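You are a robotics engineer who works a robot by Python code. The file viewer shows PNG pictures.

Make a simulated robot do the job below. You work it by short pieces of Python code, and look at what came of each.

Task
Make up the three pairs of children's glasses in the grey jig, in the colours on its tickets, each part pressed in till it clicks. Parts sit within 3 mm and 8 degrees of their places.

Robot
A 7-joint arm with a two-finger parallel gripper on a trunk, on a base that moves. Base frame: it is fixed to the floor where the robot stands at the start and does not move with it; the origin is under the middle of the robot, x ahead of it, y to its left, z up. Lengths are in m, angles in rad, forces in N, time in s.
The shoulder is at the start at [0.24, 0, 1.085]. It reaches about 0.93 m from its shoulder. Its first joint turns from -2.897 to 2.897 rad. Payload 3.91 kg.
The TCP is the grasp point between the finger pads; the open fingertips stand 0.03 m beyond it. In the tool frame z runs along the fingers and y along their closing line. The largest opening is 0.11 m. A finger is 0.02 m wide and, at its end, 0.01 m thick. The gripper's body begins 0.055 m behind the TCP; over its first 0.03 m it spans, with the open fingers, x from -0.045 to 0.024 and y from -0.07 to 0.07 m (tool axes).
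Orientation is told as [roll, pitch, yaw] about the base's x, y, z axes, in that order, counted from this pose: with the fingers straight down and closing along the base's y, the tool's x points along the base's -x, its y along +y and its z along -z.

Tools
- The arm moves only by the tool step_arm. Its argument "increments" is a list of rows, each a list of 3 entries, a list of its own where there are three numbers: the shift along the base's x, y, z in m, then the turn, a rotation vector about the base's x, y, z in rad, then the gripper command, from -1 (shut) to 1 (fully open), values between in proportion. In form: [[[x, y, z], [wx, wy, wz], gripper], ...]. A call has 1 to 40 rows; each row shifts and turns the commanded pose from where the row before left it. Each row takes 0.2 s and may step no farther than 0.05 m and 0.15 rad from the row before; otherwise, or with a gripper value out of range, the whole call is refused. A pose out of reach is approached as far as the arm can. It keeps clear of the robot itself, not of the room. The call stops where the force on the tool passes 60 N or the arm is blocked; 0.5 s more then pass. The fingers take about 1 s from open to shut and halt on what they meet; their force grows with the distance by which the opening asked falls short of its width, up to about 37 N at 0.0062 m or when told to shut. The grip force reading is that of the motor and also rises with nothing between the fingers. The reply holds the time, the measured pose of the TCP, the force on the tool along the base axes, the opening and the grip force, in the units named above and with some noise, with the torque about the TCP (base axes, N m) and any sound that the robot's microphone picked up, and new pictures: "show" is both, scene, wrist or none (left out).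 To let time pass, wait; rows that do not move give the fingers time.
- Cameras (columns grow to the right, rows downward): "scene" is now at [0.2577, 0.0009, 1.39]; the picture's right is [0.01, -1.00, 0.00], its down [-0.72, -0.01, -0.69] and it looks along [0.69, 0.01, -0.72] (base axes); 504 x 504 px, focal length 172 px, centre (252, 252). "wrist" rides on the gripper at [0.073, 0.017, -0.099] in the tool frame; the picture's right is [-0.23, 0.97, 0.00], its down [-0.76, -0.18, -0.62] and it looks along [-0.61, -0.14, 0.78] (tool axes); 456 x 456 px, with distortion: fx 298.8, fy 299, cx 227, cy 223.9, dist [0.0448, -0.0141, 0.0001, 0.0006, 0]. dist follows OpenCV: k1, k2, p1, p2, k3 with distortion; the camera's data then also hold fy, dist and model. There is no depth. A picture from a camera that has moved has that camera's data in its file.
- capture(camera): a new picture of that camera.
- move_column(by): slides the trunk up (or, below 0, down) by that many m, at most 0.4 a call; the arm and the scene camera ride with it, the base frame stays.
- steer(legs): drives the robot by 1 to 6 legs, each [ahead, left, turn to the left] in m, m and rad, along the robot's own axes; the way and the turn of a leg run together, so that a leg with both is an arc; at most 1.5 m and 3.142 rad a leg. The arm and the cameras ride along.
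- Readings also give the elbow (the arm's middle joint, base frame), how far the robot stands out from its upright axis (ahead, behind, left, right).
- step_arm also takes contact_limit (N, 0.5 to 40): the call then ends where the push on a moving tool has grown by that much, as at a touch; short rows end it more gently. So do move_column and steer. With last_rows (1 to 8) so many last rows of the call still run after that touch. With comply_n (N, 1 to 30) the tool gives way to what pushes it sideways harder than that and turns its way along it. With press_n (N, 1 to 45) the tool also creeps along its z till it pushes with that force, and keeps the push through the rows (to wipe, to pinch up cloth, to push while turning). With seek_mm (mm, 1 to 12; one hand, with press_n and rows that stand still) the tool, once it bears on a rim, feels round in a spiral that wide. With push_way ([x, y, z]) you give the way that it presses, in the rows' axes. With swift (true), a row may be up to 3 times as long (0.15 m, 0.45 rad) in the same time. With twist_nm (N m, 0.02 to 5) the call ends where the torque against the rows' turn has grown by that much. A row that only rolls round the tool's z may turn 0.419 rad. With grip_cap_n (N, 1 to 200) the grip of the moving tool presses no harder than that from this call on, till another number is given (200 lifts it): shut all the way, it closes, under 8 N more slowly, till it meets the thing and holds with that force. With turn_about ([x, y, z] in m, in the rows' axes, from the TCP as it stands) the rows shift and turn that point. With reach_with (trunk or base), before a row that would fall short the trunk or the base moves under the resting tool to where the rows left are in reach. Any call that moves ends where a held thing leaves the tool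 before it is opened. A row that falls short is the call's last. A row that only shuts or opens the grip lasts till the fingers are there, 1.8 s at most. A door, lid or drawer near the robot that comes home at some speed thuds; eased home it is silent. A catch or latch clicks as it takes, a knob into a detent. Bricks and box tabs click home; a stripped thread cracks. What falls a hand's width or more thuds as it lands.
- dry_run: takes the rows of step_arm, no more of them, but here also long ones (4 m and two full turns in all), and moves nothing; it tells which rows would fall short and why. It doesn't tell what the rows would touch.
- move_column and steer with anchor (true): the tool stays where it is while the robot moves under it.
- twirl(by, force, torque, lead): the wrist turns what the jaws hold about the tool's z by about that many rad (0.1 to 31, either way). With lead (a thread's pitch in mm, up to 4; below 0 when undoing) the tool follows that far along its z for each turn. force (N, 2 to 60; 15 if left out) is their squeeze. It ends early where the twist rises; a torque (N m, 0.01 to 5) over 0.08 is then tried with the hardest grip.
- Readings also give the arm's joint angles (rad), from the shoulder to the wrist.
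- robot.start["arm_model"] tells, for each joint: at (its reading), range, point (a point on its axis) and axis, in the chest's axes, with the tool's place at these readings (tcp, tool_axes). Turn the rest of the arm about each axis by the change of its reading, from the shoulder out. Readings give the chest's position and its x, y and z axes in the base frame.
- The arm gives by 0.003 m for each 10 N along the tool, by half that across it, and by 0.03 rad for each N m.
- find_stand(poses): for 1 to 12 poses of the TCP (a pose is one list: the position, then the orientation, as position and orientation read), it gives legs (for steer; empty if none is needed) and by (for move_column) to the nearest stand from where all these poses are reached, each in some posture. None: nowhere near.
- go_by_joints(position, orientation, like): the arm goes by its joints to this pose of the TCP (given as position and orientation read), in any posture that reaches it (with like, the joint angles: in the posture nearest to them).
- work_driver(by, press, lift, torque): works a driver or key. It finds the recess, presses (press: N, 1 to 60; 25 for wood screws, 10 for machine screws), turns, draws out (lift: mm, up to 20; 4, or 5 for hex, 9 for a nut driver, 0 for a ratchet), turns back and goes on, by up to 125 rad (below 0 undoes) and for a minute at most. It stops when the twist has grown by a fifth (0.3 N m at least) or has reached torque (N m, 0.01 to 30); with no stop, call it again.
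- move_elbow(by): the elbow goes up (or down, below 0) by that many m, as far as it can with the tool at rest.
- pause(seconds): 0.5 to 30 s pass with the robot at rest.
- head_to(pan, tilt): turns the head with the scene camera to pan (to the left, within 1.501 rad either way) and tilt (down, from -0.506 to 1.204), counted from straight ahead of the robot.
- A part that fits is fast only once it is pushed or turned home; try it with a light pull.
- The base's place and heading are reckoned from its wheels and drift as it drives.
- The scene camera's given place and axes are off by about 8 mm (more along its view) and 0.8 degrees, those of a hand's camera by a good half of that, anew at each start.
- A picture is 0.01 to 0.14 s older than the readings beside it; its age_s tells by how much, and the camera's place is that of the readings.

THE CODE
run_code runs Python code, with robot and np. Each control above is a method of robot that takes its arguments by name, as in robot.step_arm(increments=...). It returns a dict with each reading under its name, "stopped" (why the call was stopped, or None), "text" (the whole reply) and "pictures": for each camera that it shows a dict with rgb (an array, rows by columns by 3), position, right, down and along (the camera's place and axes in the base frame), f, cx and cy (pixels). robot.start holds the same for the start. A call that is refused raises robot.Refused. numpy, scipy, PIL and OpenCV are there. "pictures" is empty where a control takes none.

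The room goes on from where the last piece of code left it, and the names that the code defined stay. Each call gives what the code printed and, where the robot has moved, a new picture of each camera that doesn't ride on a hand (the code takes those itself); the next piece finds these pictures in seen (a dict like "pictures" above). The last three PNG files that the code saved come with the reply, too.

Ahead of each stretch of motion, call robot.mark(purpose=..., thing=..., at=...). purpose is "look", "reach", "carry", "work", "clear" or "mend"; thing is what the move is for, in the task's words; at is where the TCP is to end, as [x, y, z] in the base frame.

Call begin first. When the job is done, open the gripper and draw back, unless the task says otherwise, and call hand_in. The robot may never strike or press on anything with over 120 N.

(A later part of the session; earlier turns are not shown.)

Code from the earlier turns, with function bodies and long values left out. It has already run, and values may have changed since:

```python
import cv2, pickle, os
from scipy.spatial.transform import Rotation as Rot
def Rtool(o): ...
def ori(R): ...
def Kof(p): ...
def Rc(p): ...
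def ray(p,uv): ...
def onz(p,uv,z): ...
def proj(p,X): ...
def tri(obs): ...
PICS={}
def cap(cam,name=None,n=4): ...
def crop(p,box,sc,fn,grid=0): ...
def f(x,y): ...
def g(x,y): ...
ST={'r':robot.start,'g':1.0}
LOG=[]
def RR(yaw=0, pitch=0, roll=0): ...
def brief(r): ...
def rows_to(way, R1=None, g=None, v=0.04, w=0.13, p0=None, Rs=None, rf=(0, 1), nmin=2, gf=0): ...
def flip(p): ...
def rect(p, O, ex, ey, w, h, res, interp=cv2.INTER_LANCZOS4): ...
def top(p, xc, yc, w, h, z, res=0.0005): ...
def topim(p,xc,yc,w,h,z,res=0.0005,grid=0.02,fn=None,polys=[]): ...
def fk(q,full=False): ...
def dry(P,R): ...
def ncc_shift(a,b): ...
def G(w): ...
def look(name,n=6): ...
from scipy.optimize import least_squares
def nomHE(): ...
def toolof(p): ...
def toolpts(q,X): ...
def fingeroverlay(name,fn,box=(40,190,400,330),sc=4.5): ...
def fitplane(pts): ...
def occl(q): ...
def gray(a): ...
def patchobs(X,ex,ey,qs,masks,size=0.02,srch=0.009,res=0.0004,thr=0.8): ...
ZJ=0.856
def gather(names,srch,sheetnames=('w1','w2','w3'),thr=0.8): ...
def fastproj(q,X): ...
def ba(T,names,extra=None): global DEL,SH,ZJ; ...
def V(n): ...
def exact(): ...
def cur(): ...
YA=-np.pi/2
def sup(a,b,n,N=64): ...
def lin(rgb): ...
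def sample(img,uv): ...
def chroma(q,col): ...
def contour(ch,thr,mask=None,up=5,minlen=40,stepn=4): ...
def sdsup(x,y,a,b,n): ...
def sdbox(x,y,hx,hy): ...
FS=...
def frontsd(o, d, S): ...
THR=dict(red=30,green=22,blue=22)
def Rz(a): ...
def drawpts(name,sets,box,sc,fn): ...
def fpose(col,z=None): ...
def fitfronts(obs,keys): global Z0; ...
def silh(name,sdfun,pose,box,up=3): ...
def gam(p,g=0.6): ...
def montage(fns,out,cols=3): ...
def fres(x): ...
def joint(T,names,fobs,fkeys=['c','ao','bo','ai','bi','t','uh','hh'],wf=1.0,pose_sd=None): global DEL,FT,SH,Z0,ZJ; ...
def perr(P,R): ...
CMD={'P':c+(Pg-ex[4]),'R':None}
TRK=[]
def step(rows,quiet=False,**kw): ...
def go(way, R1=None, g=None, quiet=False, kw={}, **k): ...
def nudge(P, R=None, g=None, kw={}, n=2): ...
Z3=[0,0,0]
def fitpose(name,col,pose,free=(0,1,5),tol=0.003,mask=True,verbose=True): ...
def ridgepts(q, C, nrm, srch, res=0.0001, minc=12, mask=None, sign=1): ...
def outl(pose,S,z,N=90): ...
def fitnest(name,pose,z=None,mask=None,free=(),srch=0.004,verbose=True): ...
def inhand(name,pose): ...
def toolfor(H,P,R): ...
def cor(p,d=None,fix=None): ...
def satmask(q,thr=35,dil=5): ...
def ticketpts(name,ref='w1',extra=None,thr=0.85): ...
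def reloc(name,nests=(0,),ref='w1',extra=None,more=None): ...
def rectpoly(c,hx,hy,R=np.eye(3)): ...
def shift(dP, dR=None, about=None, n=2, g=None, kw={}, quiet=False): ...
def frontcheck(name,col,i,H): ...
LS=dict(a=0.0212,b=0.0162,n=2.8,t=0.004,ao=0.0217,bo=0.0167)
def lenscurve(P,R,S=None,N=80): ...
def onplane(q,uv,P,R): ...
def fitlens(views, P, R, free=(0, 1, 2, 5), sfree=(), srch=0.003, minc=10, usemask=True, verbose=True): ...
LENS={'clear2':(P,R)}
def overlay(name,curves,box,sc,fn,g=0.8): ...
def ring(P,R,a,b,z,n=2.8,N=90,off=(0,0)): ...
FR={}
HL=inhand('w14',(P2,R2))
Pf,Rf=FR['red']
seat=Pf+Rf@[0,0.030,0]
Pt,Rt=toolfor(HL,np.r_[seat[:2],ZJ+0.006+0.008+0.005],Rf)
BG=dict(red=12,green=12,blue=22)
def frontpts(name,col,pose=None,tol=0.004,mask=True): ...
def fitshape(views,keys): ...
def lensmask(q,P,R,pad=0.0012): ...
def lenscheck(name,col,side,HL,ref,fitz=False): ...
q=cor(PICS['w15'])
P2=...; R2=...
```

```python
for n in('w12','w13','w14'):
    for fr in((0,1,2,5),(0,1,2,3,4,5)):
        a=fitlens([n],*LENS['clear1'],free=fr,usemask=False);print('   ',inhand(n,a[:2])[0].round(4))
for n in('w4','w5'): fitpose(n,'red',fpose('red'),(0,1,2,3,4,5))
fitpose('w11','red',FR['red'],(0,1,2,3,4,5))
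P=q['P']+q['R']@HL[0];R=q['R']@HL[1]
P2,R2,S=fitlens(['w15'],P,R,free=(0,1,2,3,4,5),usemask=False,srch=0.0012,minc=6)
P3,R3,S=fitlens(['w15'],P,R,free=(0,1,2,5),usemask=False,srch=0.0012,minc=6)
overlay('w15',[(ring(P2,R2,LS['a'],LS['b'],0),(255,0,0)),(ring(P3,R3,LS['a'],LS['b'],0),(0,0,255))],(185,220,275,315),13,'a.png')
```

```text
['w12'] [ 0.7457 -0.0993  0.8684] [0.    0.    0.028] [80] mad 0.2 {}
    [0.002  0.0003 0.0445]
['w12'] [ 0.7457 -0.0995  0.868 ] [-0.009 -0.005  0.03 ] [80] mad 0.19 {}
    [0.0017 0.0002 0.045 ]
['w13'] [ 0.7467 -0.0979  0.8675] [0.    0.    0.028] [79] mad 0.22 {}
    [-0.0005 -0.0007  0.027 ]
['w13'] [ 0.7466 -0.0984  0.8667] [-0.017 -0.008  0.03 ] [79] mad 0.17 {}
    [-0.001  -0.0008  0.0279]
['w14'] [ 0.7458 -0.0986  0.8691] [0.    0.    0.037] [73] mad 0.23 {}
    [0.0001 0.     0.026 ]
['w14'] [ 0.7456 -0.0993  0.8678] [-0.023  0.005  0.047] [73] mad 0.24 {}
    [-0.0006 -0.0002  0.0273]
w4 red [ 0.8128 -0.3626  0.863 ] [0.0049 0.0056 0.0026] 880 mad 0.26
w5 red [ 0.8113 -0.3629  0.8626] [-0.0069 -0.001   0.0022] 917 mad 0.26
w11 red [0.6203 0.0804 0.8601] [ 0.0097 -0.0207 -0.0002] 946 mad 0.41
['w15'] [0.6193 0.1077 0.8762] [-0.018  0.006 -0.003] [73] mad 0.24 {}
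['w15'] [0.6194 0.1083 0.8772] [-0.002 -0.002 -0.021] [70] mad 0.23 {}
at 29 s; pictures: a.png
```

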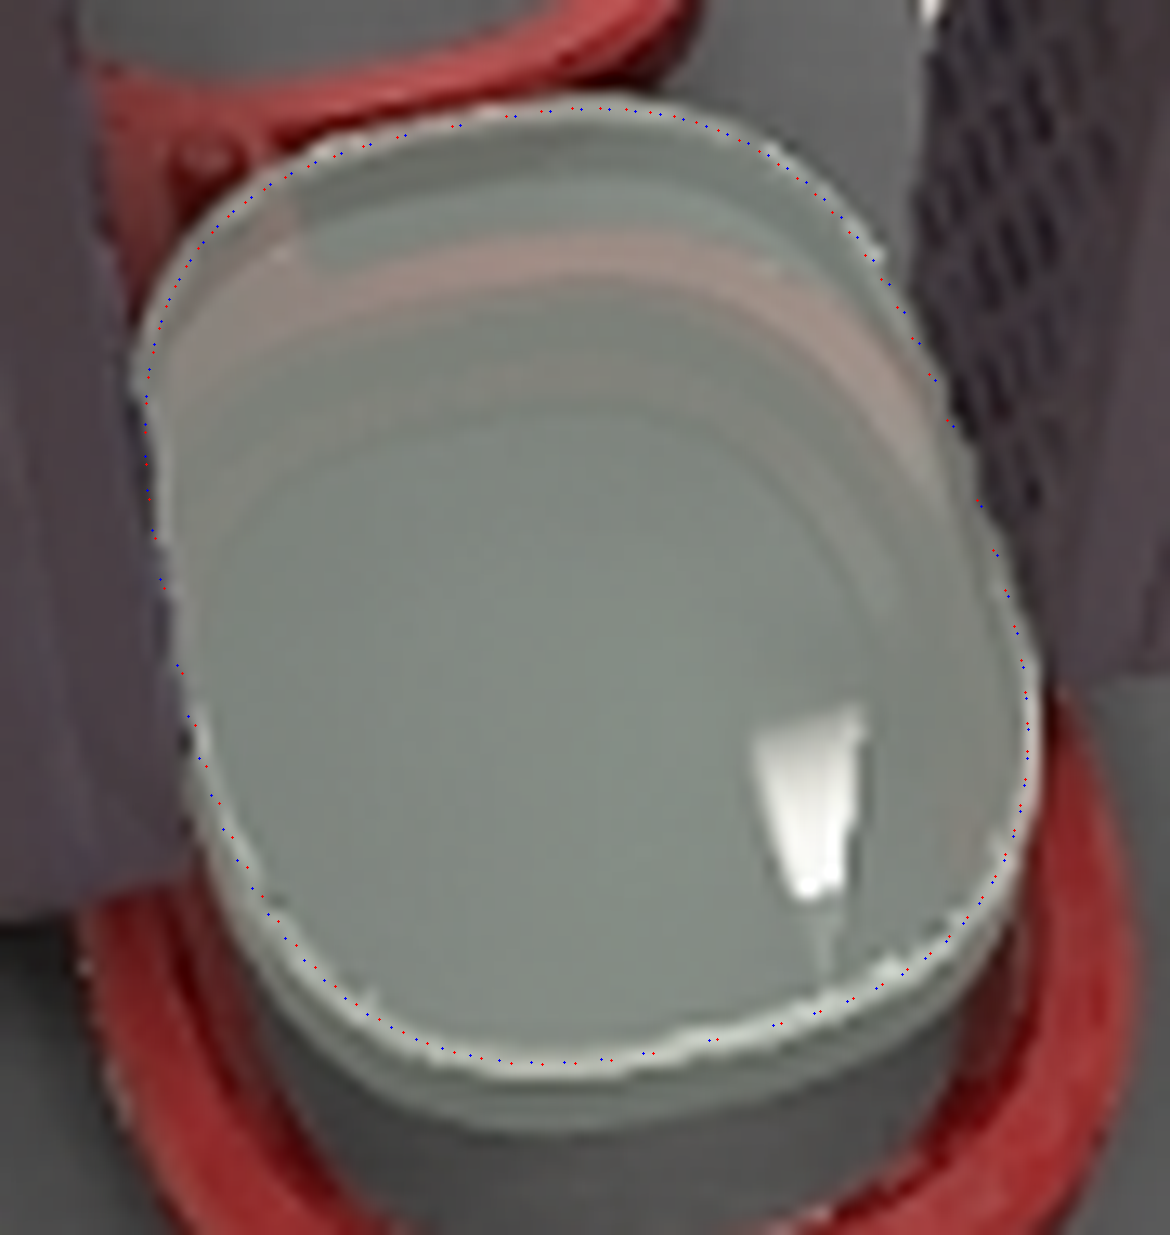

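```python
HL=(np.array([-0.0004,-0.0001,0.0268]),HL[1])
dP,dR,ab=lenscheck('w15','red',1,HL,'w11')
shift([dP[0],dP[1],dP[2]+0.0028],[0,0,0.011],ab)
look('w16');dP,dR,ab=lenscheck('w16','red',1,HL,'w11')
crop(gam(V('w16'),.8),(170,200,290,345),9,'a.png',10)
```

```text
n [42] mad [0.11]
w15 fix mm [-0.18  0.79 -0.62] mrad [ 0.1 -0.2 -1.3]
w15 red [0.62   0.0794 0.8578] [0.     0.     0.0055] 446 mad 0.42
lens underside to rim top mm [ 0.45  1.7  -7.51] mrad [ 1.5  2.  13.9]
{'t': 29.8, 'position': [0.6198, 0.1105, 0.8993], 'orientation': [0.005, 0.002, -1.572], 'wrist_force': [-0.3, 0.5, -0.5], 'moment': [0.03, -0.02, 0.0], 'grip_width': 0.0317, 'finger_force': 10.0, 'stopped': None}
   >> joints allow a turn about the tool's z of: [3.142, -2.793]
   exact [0.62   0.1102 0.898 ] off cmd mm [-0.7 -1.2 -0.1] mrad [ 0.5 -1.9 -3.3]
  n [44] mad [0.11]
w16 fix mm [ 0.35 -0.09  0.56] mrad [-0.2  0.3 -1.3]
w16 red [0.62   0.0795 0.8578] [0.     0.     0.0072] 384 mad 0.3
lens underside to rim top mm [-0.5  -0.25 -2.93] mrad [-0.3  1.6  5.2]
at 30 s; pictures: scene, a.png
```

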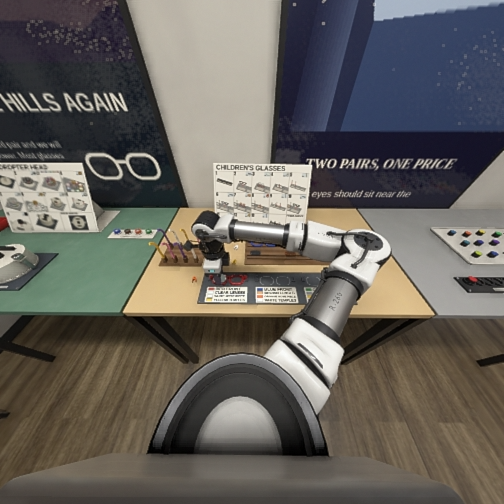

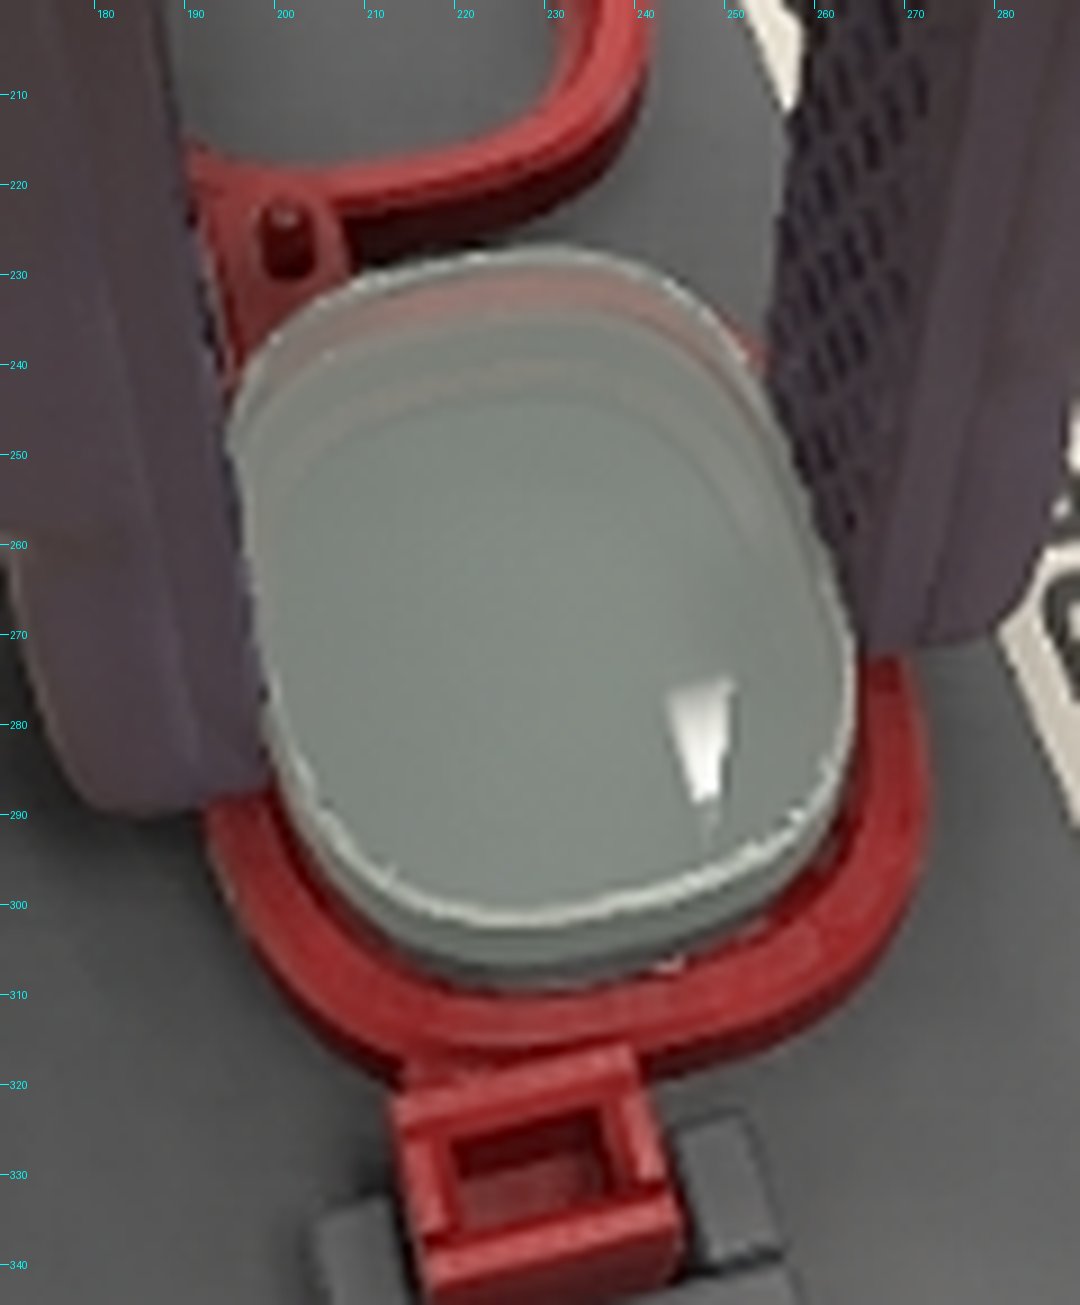

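```python
rows=[[[-0.0003,0,-0.0015],Z3,-1]]+[[[0,0,-0.0015],Z3,-1]]*5
r=step(rows,contact_limit=3)
look('w17');dP,dR,ab=lenscheck('w17','red',1,HL,'w11')
crop(gam(V('w17'),.8),(170,200,290,345),9,'a.png',10)
```

```text
{'t': 31.2, 'position': [0.6211, 0.1105, 0.8957], 'orientation': [0.005, 0.001, -1.574], 'wrist_force': [1.3, -1.1, -1.1], 'moment': [-0.04, 0.01, 0.01], 'grip_width': 0.0317, 'finger_force': 9.9, 'stopped': "stopped in row 4: the force on the tool changed by as much as was asked; the commanded pose now lies on the row's line, as far along as the tool got"}
   >> joints allow a turn about the tool's z of: [3.142, -2.793]
   >> stopped in row 4: the force on the tool changed by as much as was asked; the commanded pose now lies on the row's line, as far along as the tool got
   exact [0.6192 0.1109 0.8952] off cmd mm [0. 0. 0.] mrad [0. 0. 0.]
  n [40] mad [0.1]
w17 fix mm [ 0.94  0.09 -0.37] mrad [-0.  -0.5 -1.3]
w17 red [0.6199 0.0798 0.8578] [0.     0.     0.0019] 357 mad 0.58
lens underside to rim top mm [-0.32 -0.75  0.81] mrad [1.7 0.8 0.8]
at 31 s; pictures: scene, a.png
```

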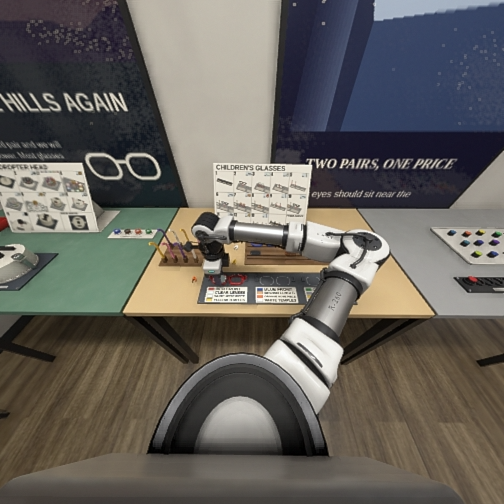

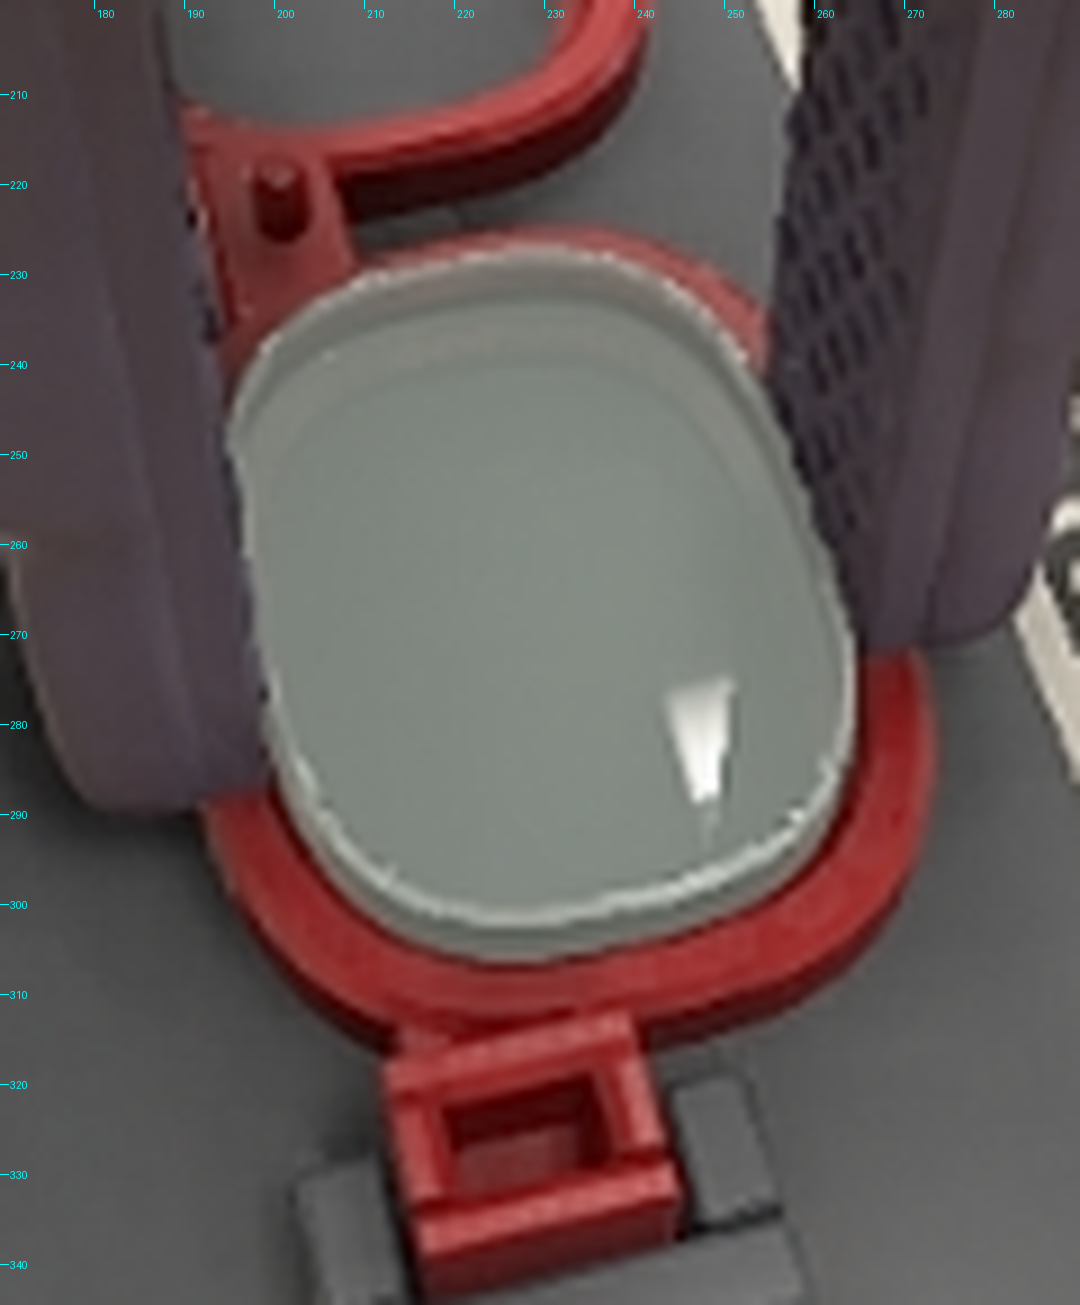

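```python
CMD['P']=TRK[-1][0]+[-0.0003,0,0];CMD['P'][2]=exact()[0][2];CMD['R']=TRK[-1][1].copy()
import re
def step(rows,quiet=False,**kw):
    q0=ST['r']['joint angles']
    r=robot.step_arm(increments=rows,**kw);ST['r']=r;ST['g']=rows[-1][2];LOG.append(r)
    p,R=exact()
    if r['stopped'] is None and 'press_n' not in kw and 'comply_n' not in kw:
        for d,w,g in rows: CMD['P']=CMD['P']+d;CMD['R']=Rot.from_rotvec(w).as_matrix()@CMD['R']
        TRK.append((CMD['P'].copy(),CMD['R'].copy(),p,R,q0,r['joint angles'],rows))
    elif r['stopped'] and "row's line" in r['stopped'] and 'last_rows' not in kw:
        k=int(re.search(r'row (\d+)',r['stopped']).group(1))
        for d,w,g in rows[:k-1]: CMD['P']=CMD['P']+d;CMD['R']=Rot.from_rotvec(w).as_matrix()@CMD['R']
        d=np.array(rows[k-1][0],float);d/=max(np.linalg.norm(d),1e-9);CMD['P']=CMD['P']+d*((p-CMD['P'])@d);ST['g']=rows[k-1][2]
    else: CMD['P']=p.copy();CMD['R']=R.copy()
    if not quiet:
        brief(r);print('   exact',p.round(4),'off cmd mm',((p-CMD['P'])*1000).round(1),'mrad',(Rot.from_matrix(R@CMD['R'].T).as_rotvec()*1000).round(1))
    return r
def brief(r):
    keys=['t','position','wrist_force','moment','grip_width','finger_force']
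    print({k:r.get(k) for k in keys})
    known=('t:','position','orientation','wrist_force','moment','grip_width','finger_force','joint angles','elbow','trunk travel','robot x','stands out','chest','head pan','joints allow')
    for l in r['text'].split('\n'):
        if not l.startswith(known): print('   >>',l)
r=step([[Z3,Z3,G(0.039)],[[0,0,0.004],Z3,G(0.039)],[[0,0,0.004],Z3,G(0.039)]])
look('w18');reloc('w18',(),ref='w11');q=cor(PICS['w18'])
Pf,Rf=FR['red'];a=fitlens(['w18'],Pf+Rf@[0,0.03,0.008],Rf,free=(0,1,2,5),minc=6,usemask=False)
a=fitlens(['w18'],a[0],a[1],free=(0,1,2,3,4,5),minc=6,srch=0.0012,usemask=False)
crop(gam(V('w18'),.8),(170,200,290,345),9,'a.png',10)
```

```text
{'t': 32.4, 'position': [0.6203, 0.1091, 0.904], 'wrist_force': [0.3, 0.1, -0.2], 'moment': [0.0, 0.0, -0.01], 'grip_width': 0.0389, 'finger_force': 0.2}
   exact [0.6198 0.11   0.9025] off cmd mm [-0.6 -1.4 -0.7] mrad [-0.5 -1.  -4.6]
  n [40] mad [0.11]
w18 fix mm [ 0.19 -0.07  0.5 ] mrad [-0.1  0.3 -1.1]
['w18'] [0.62   0.1105 0.8665] [ 0.     0.    -0.007] [80] mad 0.2 {}
['w18'] [0.62   0.1103 0.866 ] [-0.012 -0.001 -0.005] [80] mad 0.2 {}
at 32 s; pictures: scene, a.png
```

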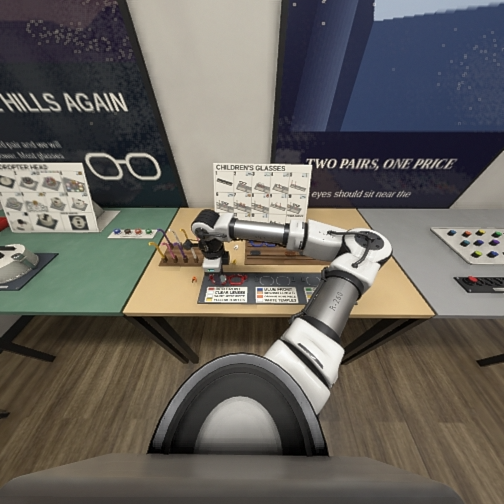

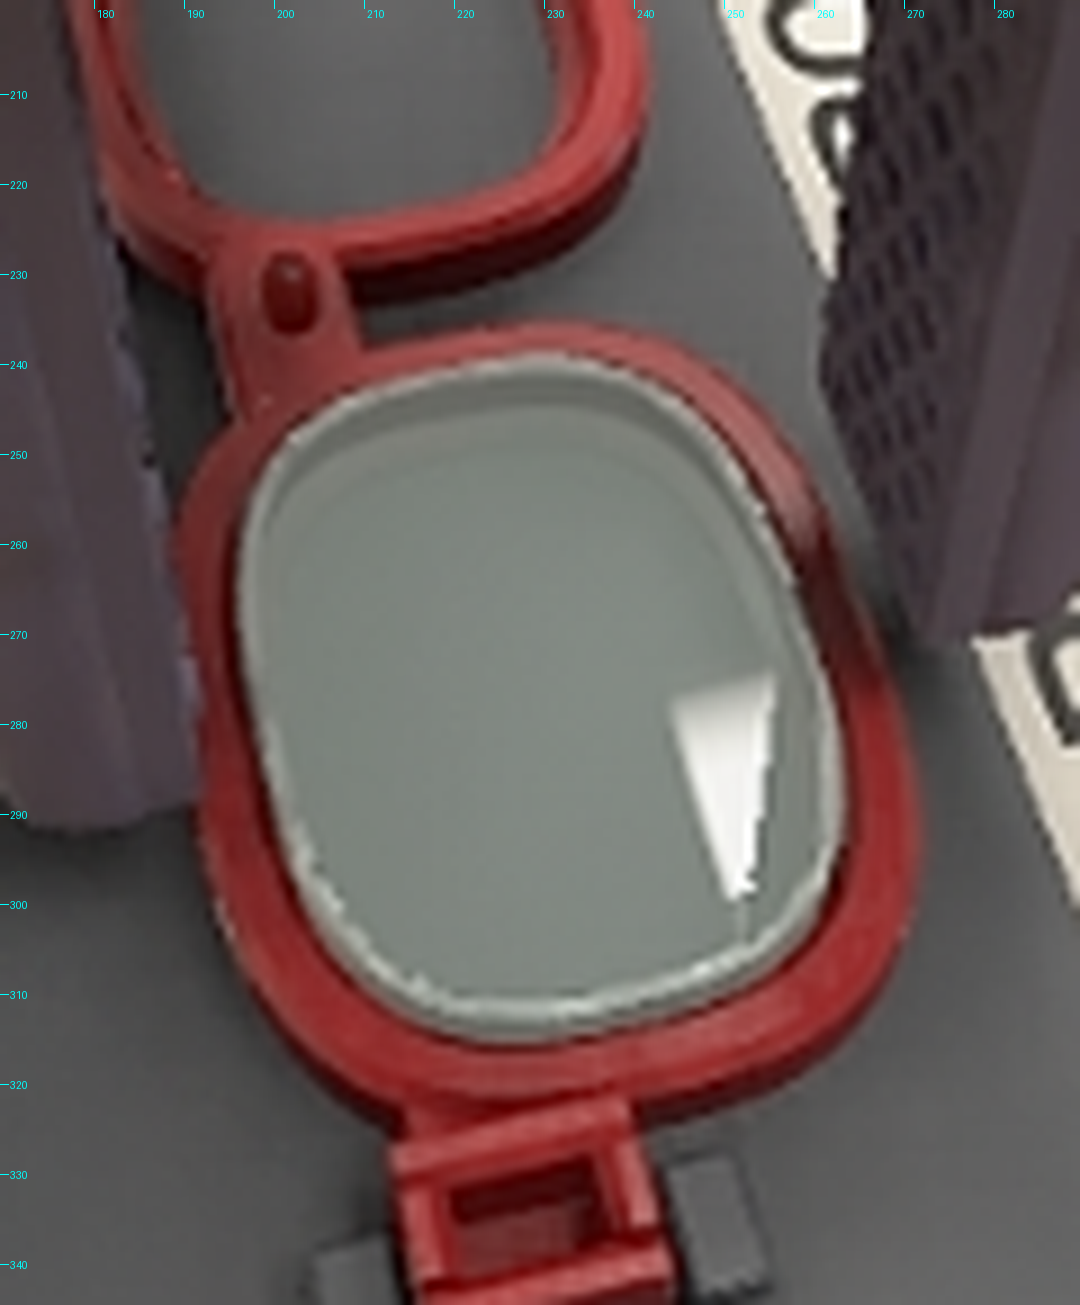

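```python
robot.mark(purpose='work',thing='clear lens',at=[0.62,0.11,0.894])
gp=G(0.004)
r=step([[Z3,Z3,gp],[[0,0,-0.004],Z3,gp]]+[[[0,0,-0.0025],Z3,gp]]*4)
look('w19')
crop(gam(V('w19'),.8),(170,200,290,345),9,'a.png',10)
```

```text
{'t': 36.2, 'position': [0.622, 0.1101, 0.8957], 'wrist_force': [-0.2, -4.3, 18.4], 'moment': [-0.13, 0.11, 0.04], 'grip_width': 0.0041, 'finger_force': 0.1}
   >> heard: snap
   exact [0.6215 0.1092 0.8969] off cmd mm [ 1.2 -2.2  7.7] mrad [-2.6 -2.4 -4.8]
at 36 s; pictures: scene, a.png
```

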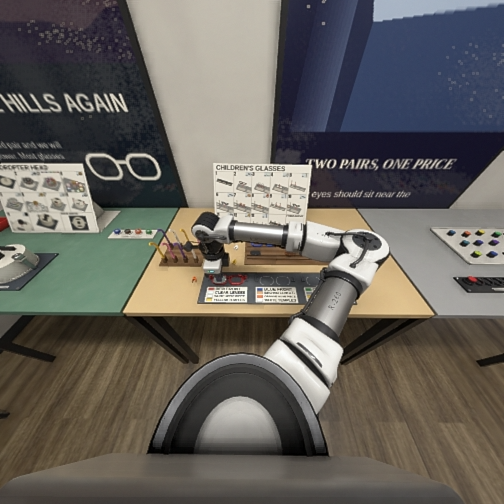

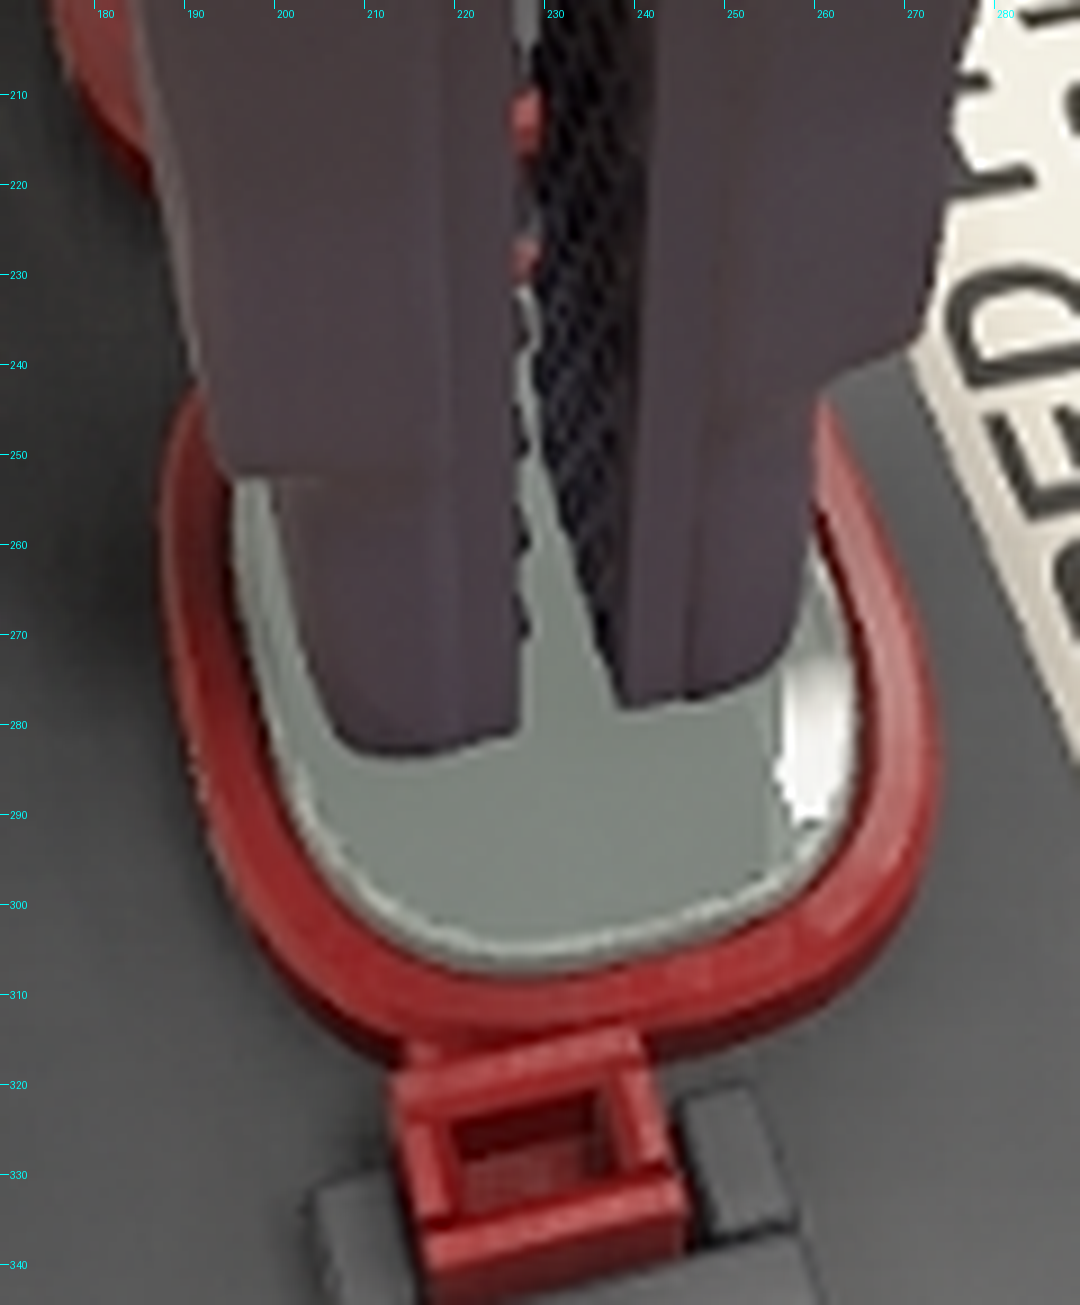

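```python
CMD['P']=CMD['P']+[0,-0.0015,0];CMD['R']=Rot.from_rotvec([0.001,0,-0.004]).as_matrix()@CMD['R']
def yawof(R): return np.arctan2(R[1,0],R[0,0])
def lens_down(key,n1,n2,Y,zt=0.0268):
    look(n1);P,R,S=fitlens([n1],*LENS[key],free=(0,1,2,5));q=cor(PICS[n1])
    Pg=P+[0,0,zt];Rg=RR(Y+yawof(R));dP=Pg-q['P'];dR=Rot.from_matrix(Rg@q['R'].T).as_rotvec();print('to go',(dP*1000).round(1),(dR*1000).round(1))
    go(CMD['P']+dP*[1,1,1]+[0,0,0.001],Rot.from_rotvec(dR*[.5,.5,1]).as_matrix()@CMD['R'],G(0.042),v=0.012)
    look(n2);P,R,S=fitlens([n2],P,R,free=(0,1,2,5));h=inhand(n2,(P,R));print('in hand',h[0].round(4));LENS[key]=(P,R)
    crop(gam(V(n2),.8),(150,190,320,340),6,'a.png',10);return h
P,R=LENS['clear2']
robot.mark(purpose='reach',thing='second clear lens',at=[0.737,-0.322,0.8945])
r=go([[0.6205,0.1095,0.93],[P[0]-0.008,P[1]+0.03,0.935],[P[0],P[1],0.912]],RR(YA+yawof(R)),G(0.046),gf=0.1)
h=lens_down('clear2','w20','w21',YA)
```

```text
{'t': 39.4, 'position': [0.734, -0.3203, 0.9122], 'wrist_force': [0.4, 0.6, 0.2], 'moment': [-0.01, -0.02, 0.0], 'grip_width': 0.0458, 'finger_force': 0.1}
   exact [ 0.7338 -0.3207  0.912 ] off cmd mm [-3.2  1.3 -0. ] mrad [0.3 0.6 3.2]
['w20'] [ 0.7351 -0.3218  0.8683] [0.    0.    0.002] [80] mad 0.19 {}
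to go [  1.3  -1.1 -16.8] [-0.3 -0.6 -1.8]
{'t': 40.8, 'position': [0.7374, -0.323, 0.8968], 'wrist_force': [0.3, -0.4, -1.0], 'moment': [-0.02, -0.01, 0.01], 'grip_width': 0.0458, 'finger_force': 0.0}
   exact [ 0.7376 -0.322   0.8973] off cmd mm [-0.7  1.1  1.1] mrad [2.5 0.6 5.4]
['w21'] [ 0.7367 -0.3211  0.8694] [ 0.  0. -0.] [79] mad 0.22 {}
in hand [ 0.0008 -0.0009  0.0279]
at 41 s; pictures: scene, a.png
```

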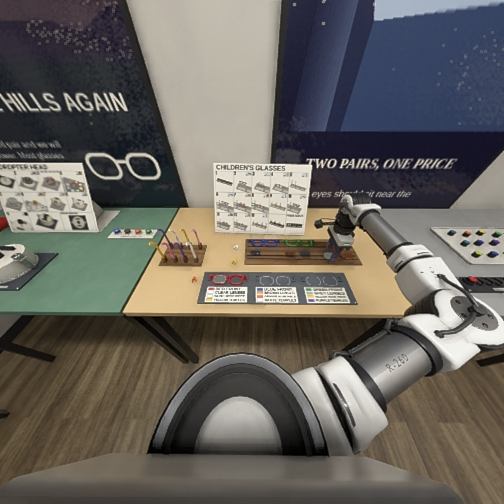

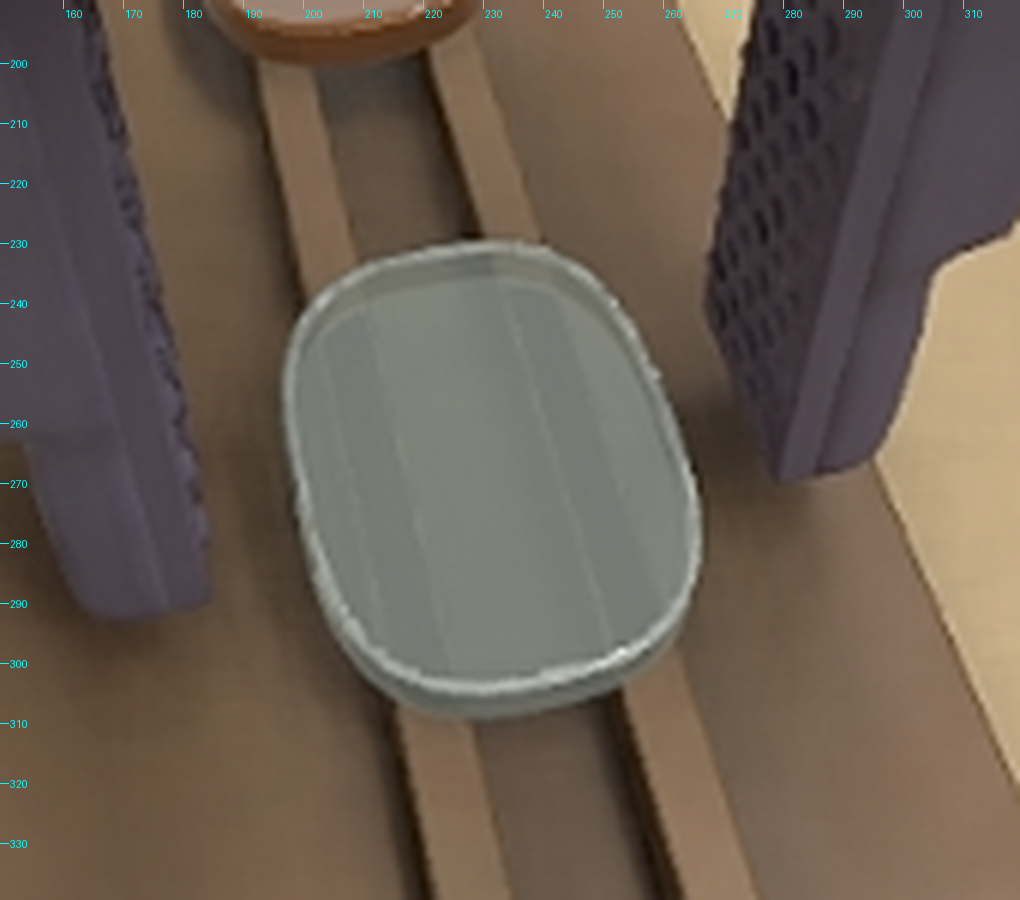

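```python
def lens_grip(h,n,zt=0.0268):
    R=CMD['R'];d=R@(h[0]-[0,0,zt])
    step([[d.tolist(),Z3,G(0.039)],[Z3,Z3,-1]],grip_cap_n=12)
    look(n);q=cor(PICS[n]);Pn=q['P']+q['R']@[0,0,zt];Rn=q['R']@h[1]
    a=fitlens([n],Pn,Rn,free=(0,1,5),usemask=False,minc=6);b=fitlens([n],Pn,Rn,free=(0,1,2,3,4,5),usemask=False,minc=6)
    HL=inhand(n,a[:2]);print('in hand',HL[0].round(4),inhand(n,b[:2])[0].round(4));return HL
HL=lens_grip(h,'w22')
crop(gam(V('w22'),.8),(150,190,320,340),6,'b.png',10)
assert 0.030<ST['r']['grip_width']<0.034
FR['red']=(np.array([0.620,0.0797,ZJ]),Rz(0.0))
def lens_carry(col,side,HL,what,via=None,up=0.032):
    Pf,Rf=FR[col];seat=Pf+Rf@[0,side*0.030,0]
    Pt,Rt=toolfor(HL,np.r_[seat[:2],ZJ+0.006+0.007+0.005],Rf)
    robot.mark(purpose='carry',thing=what,at=[round(Pt[0],4),round(Pt[1],4),0.894])
    d=CMD['P']-Pt;d[2]=0;d=d/np.linalg.norm(d)
    go([CMD['P']+[0,0,up]]+([] if via is None else via)+[Pt+d*0.018+[0,0,0.025],Pt],Rt,v=0.04)
lens_carry('red',-1,HL,'second clear lens')
look('w23');dP,dR,ab=lenscheck('w23','red',-1,HL,'w11')
crop(gam(V('w23'),.8),(150,190,320,440),5.5,'a.png',10)
```

```text
{'t': 42.1, 'position': [0.7372, -0.321, 0.8956], 'wrist_force': [-0.4, 0.2, 0.5], 'moment': [-0.02, -0.03, 0.03], 'grip_width': 0.0319, 'finger_force': 10.4}
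   exact [ 0.7369 -0.3202  0.8955] off cmd mm [-0.5  2.1  0.5] mrad [ 3.6 -0.5  6.4]
['w22'] [ 0.7367 -0.3204  0.8687] [ 0.001 -0.001  0.011] [76] mad 0.44 {}
['w22'] [ 0.7367 -0.3206  0.8682] [-0.021 -0.005  0.014] [77] mad 0.26 {}
in hand [-0.0003 -0.0002  0.0268] [-0.0006 -0.0003  0.0273]
{'t': 45.0, 'position': [0.6204, 0.0498, 0.9033], 'wrist_force': [-0.3, 1.0, 0.5], 'moment': [0.02, 0.01, 0.01], 'grip_width': 0.0319, 'finger_force': 9.9}
   exact [0.6204 0.051  0.9011] off cmd mm [ 0.2  1.  -1.5] mrad [-6.  -1.4  0.7]
  n [72] mad [0.08]
w23 fix mm [0.38 0.2  0.71] mrad [ 0.2  0.3 -0.6]
w23 red [0.6199 0.0798 0.8578] [ 0.      0.     -0.0165] 774 mad 0.56
lens underside to rim top mm [-1.17 -0.98 -6.23] mrad [  5.8   1.1 -16.6]
at 45 s; pictures: scene, b.png, a.png
```

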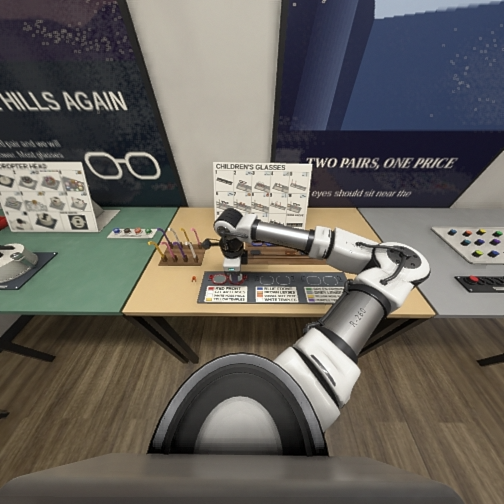

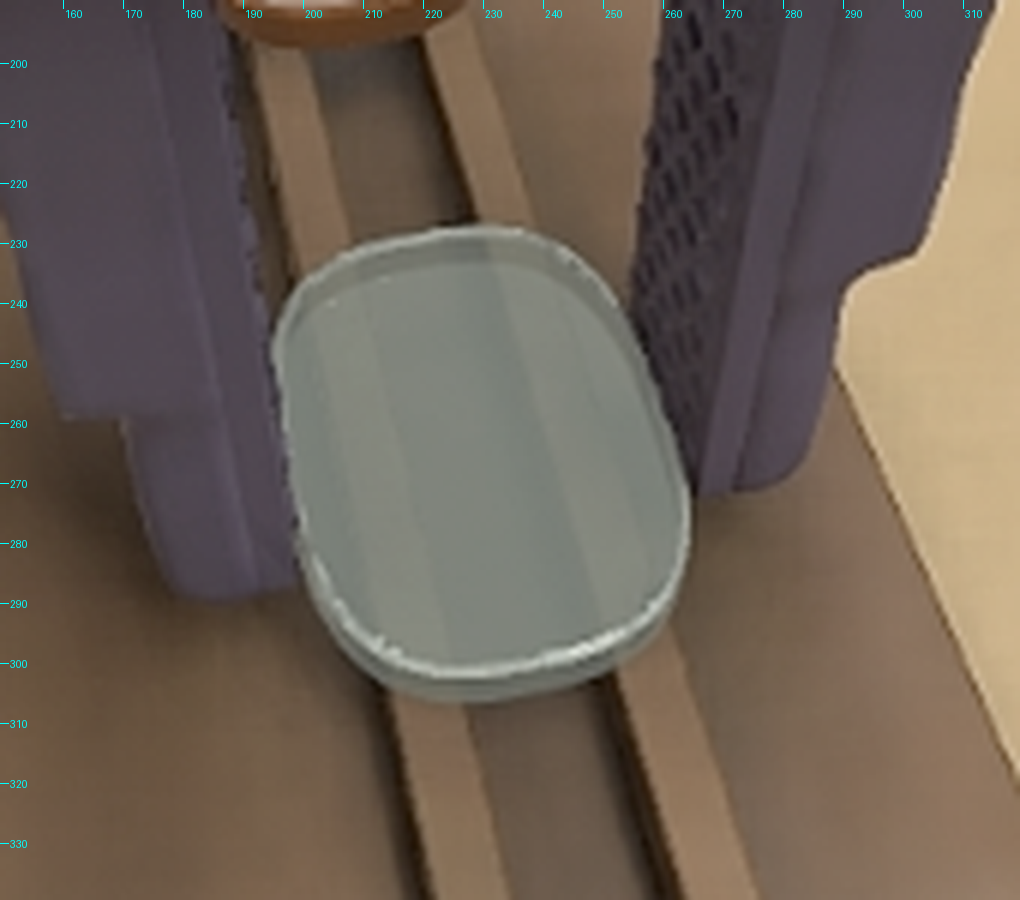

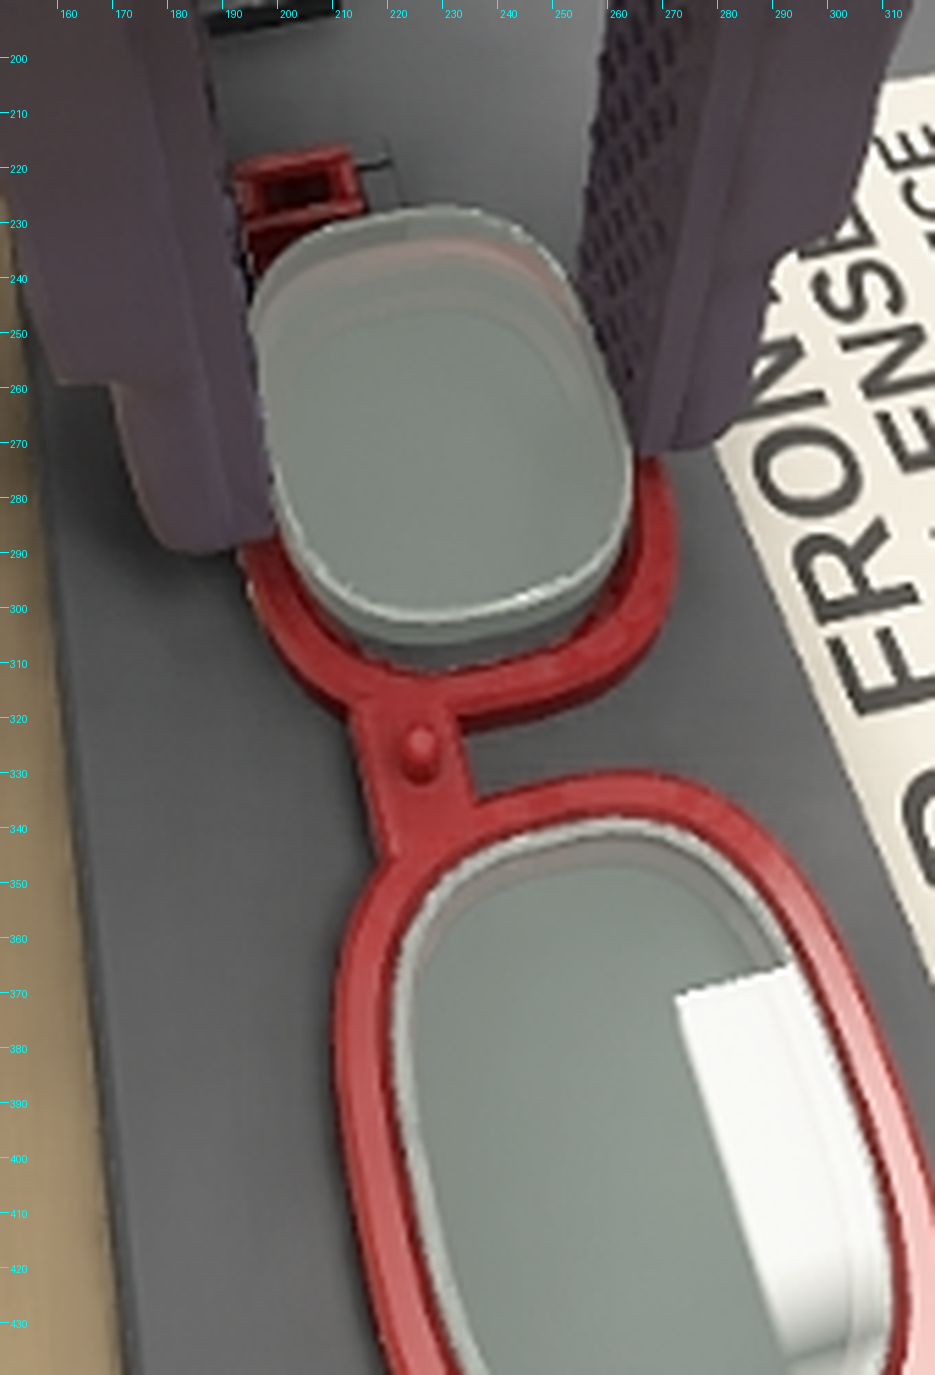

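```python
SEATED={'red':[1],'blue':[],'green':[]}
def frontmask(q,col):
    m=np.zeros((456,456),np.uint8);Pf,Rf=FR[col]
    for s in SEATED[col]:
        C=np.vstack([ring(Pf,Rf,0.0238,0.0186,z,off=(0,s*.03)) for z in(0.006,0.008)]);uv=proj(q,C).clip(-3000,3000)
        cv2.fillConvexPoly(m,cv2.convexHull(uv.round().astype(np.int32)),1)
    return m
def occl2(q):
    # tight mask of the gripper
    m=np.zeros((456,456),np.uint8);h=q['gw']/2
    for s in (1,-1):
        B=[[x,s*y,z] for x in(-.0112,.0112) for y,z in((h-.0012,.030),(h+.0115,.030),(h+.0115,0.0),(h-.0012,-.06))]
        cv2.fillConvexPoly(m,cv2.convexHull(proj(q,toolpts(q,B)).clip(-2000,2000).astype(np.int32)),1)
        B=[[x,s*y,z] for x in(-.0112,.0112) for y,z in((h,.012),(h+.0195,.012),(h+.027,-.06),(h,-.06))]
        cv2.fillConvexPoly(m,cv2.convexHull(proj(q,toolpts(q,B)).clip(-2000,2000).astype(np.int32)),1)
    cv2.fillPoly(m,[np.array([[0,319],[456,267],[456,456],[0,456]],np.int32)],1)
    return m
def lenscheck(name,col,side,HL,ref,nests=()):
    reloc(name,nests,ref=ref);q=cor(PICS[name]);P=q['P']+q['R']@HL[0];R=q['R']@HL[1]
    Pf,Rf=fitpose(name,col,FR[col],mask=occl2(q)|lensmask(q,P,R)|frontmask(q,col),tol=0.002);ST['front']=(Pf,Rf)
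    seat=Pf+Rf@[0,side*0.030,0.006];bot=P+R@[0,0,-0.005]
    dP=seat-bot;dR=Rot.from_matrix(Rf@R.T).as_rotvec() if (Rf@R.T)[0,0]>0 else Rot.from_matrix(Rf@Rz(np.pi)@R.T).as_rotvec()
    print('lens underside to rim top mm',(dP*1000).round(2),'mrad',(dR*1000).round(1));return dP,dR,bot-q['P']
dP,dR,ab=lenscheck('w23','red',-1,HL,'w11')
q=cor(PICS['w23']);box=(170,200,330,456)
uv=frontpts('w23','red',ST['front'],0.0012,occl2(q)|lensmask(q,q['P']+q['R']@HL[0],q['R']@HL[1])|frontmask(q,'red'))
drawpts('w23',[(silh('w23',lambda o,d:frontsd(o,d,FS),ST['front'],box),(0,255,255)),(uv,(255,255,0))],box,5.5,'a.png')
Pf,Rf=ST['front'];fitlens(['w23'],Pf+Rf@[0,0.03,0.0075],Rf,free=(0,1,2,5),minc=5,srch=0.0015);
```

```text
n [72] mad [0.08]
w23 fix mm [0.38 0.2  0.71] mrad [ 0.2  0.3 -0.6]
w23 red [0.6199 0.0798 0.8578] [ 0.      0.     -0.0154] 709 mad 0.44
lens underside to rim top mm [-1.13 -1.   -6.23] mrad [  5.8   1.1 -15.5]
['w23'] [0.62   0.1098 0.8647] [ 0.     0.    -0.018] [63] mad 0.25 {}
at 45 s; pictures: a.png
```

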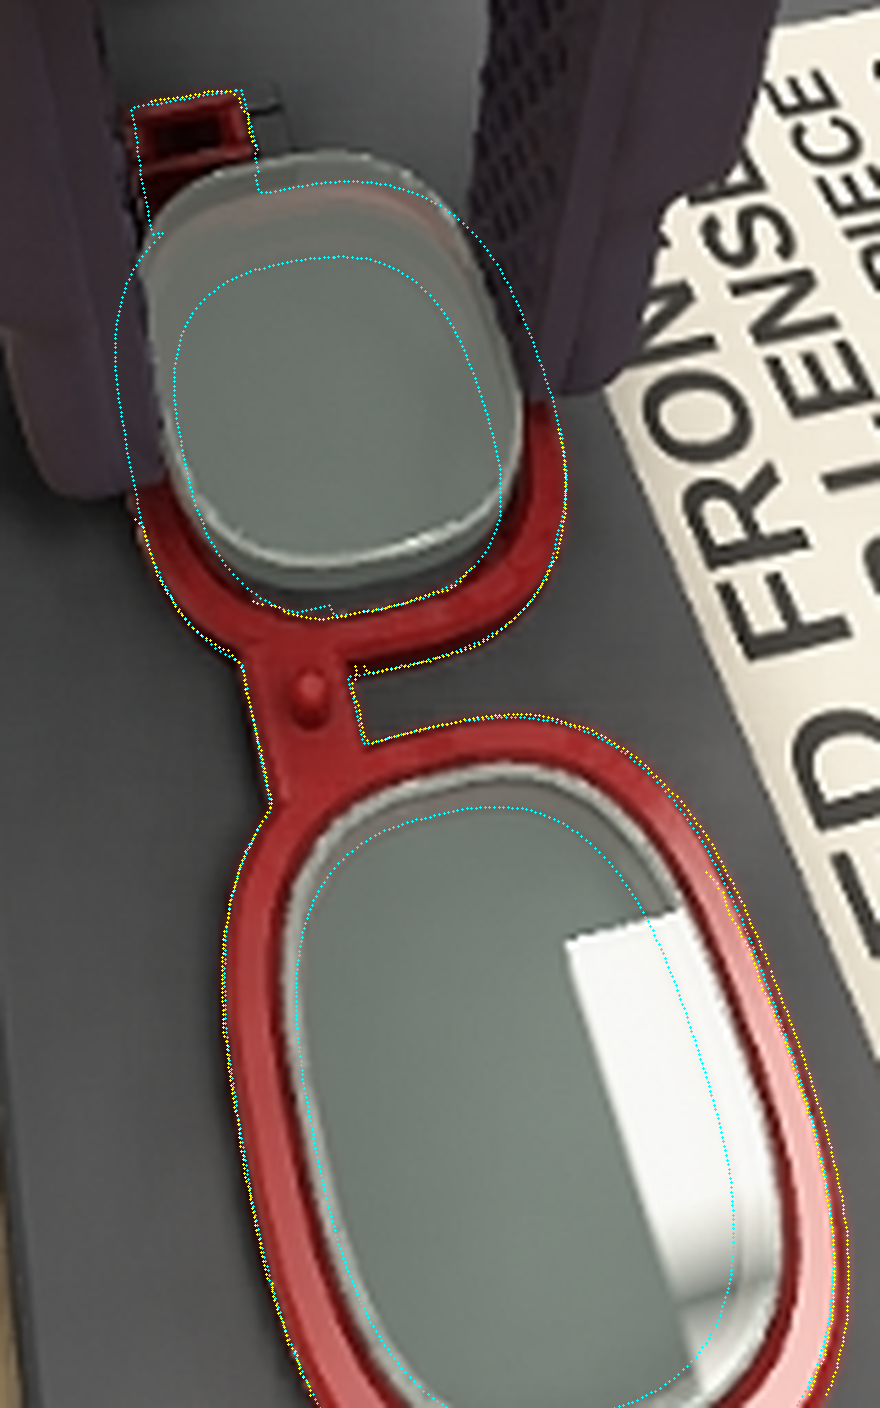

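```python
FR['red']=ST['front']
def lens_insert(col,side,HL,ref,first,names_,nests=()):
    dP,dR,ab=first
    shift([dP[0],dP[1],dP[2]+0.0028],[dR[0]*.5,dR[1]*.5,dR[2]],ab,quiet=True)
    look(names_[0]);dP,dR,ab=lenscheck(names_[0],col,side,HL,ref,nests)
    if np.hypot(*dP[:2])>0.0013 or abs(dR[2])>0.03: print('NOT ALIGNED');return False
    rows=[[[dP[0]*.8,dP[1]*.8,-0.001],[0,0,dR[2]*.7],-1]]+[[[0,0,-0.0015],Z3,-1]]*5
    step(rows,contact_limit=3)
    look(names_[1]);dP,dR,ab=lenscheck(names_[1],col,side,HL,ref,nests);FR[col]=ST['front']
    crop(gam(V(names_[1]),.8),(170,200,290,345),8,'a.png',10);return dP
lens_insert('red',-1,HL,'w11',(dP,dR,ab),['w24','w25'])
```

```text
n [70] mad [0.06]
w24 fix mm [ 0.52  1.59 -0.41] mrad [-0.1 -0.4 -0.6]
w24 red [0.62   0.0798 0.8578] [ 0.      0.     -0.0156] 702 mad 0.49
lens underside to rim top mm [ 0.09 -0.1  -3.78] mrad [-6.6  2.  -6.8]
{'t': 47.3, 'position': [0.6193, 0.0495, 0.8948], 'wrist_force': [-0.6, -0.6, -1.5], 'moment': [-0.01, 0.01, -0.01], 'grip_width': 0.0319, 'finger_force': 10.5}
   >> stopped in row 6: the force on the tool changed by as much as was asked; the commanded pose now lies on the row's line, as far along as the tool got
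   exact [0.6199 0.0487 0.8944] off cmd mm [ 0.7 -0.1  0. ] mrad [ 2.3 -1.3  3.5]
  n [70] mad [0.07]
w25 fix mm [-0.39  0.77 -0.07] mrad [-0.  -0.2 -0.3]
w25 red [0.6193 0.0793 0.8578] [ 0.      0.     -0.0158] 669 mad 0.54
lens underside to rim top mm [-0.45 -0.14  1.26] mrad [-5.2  0.9  1.4]
at 47 s; pictures: scene, a.png
```

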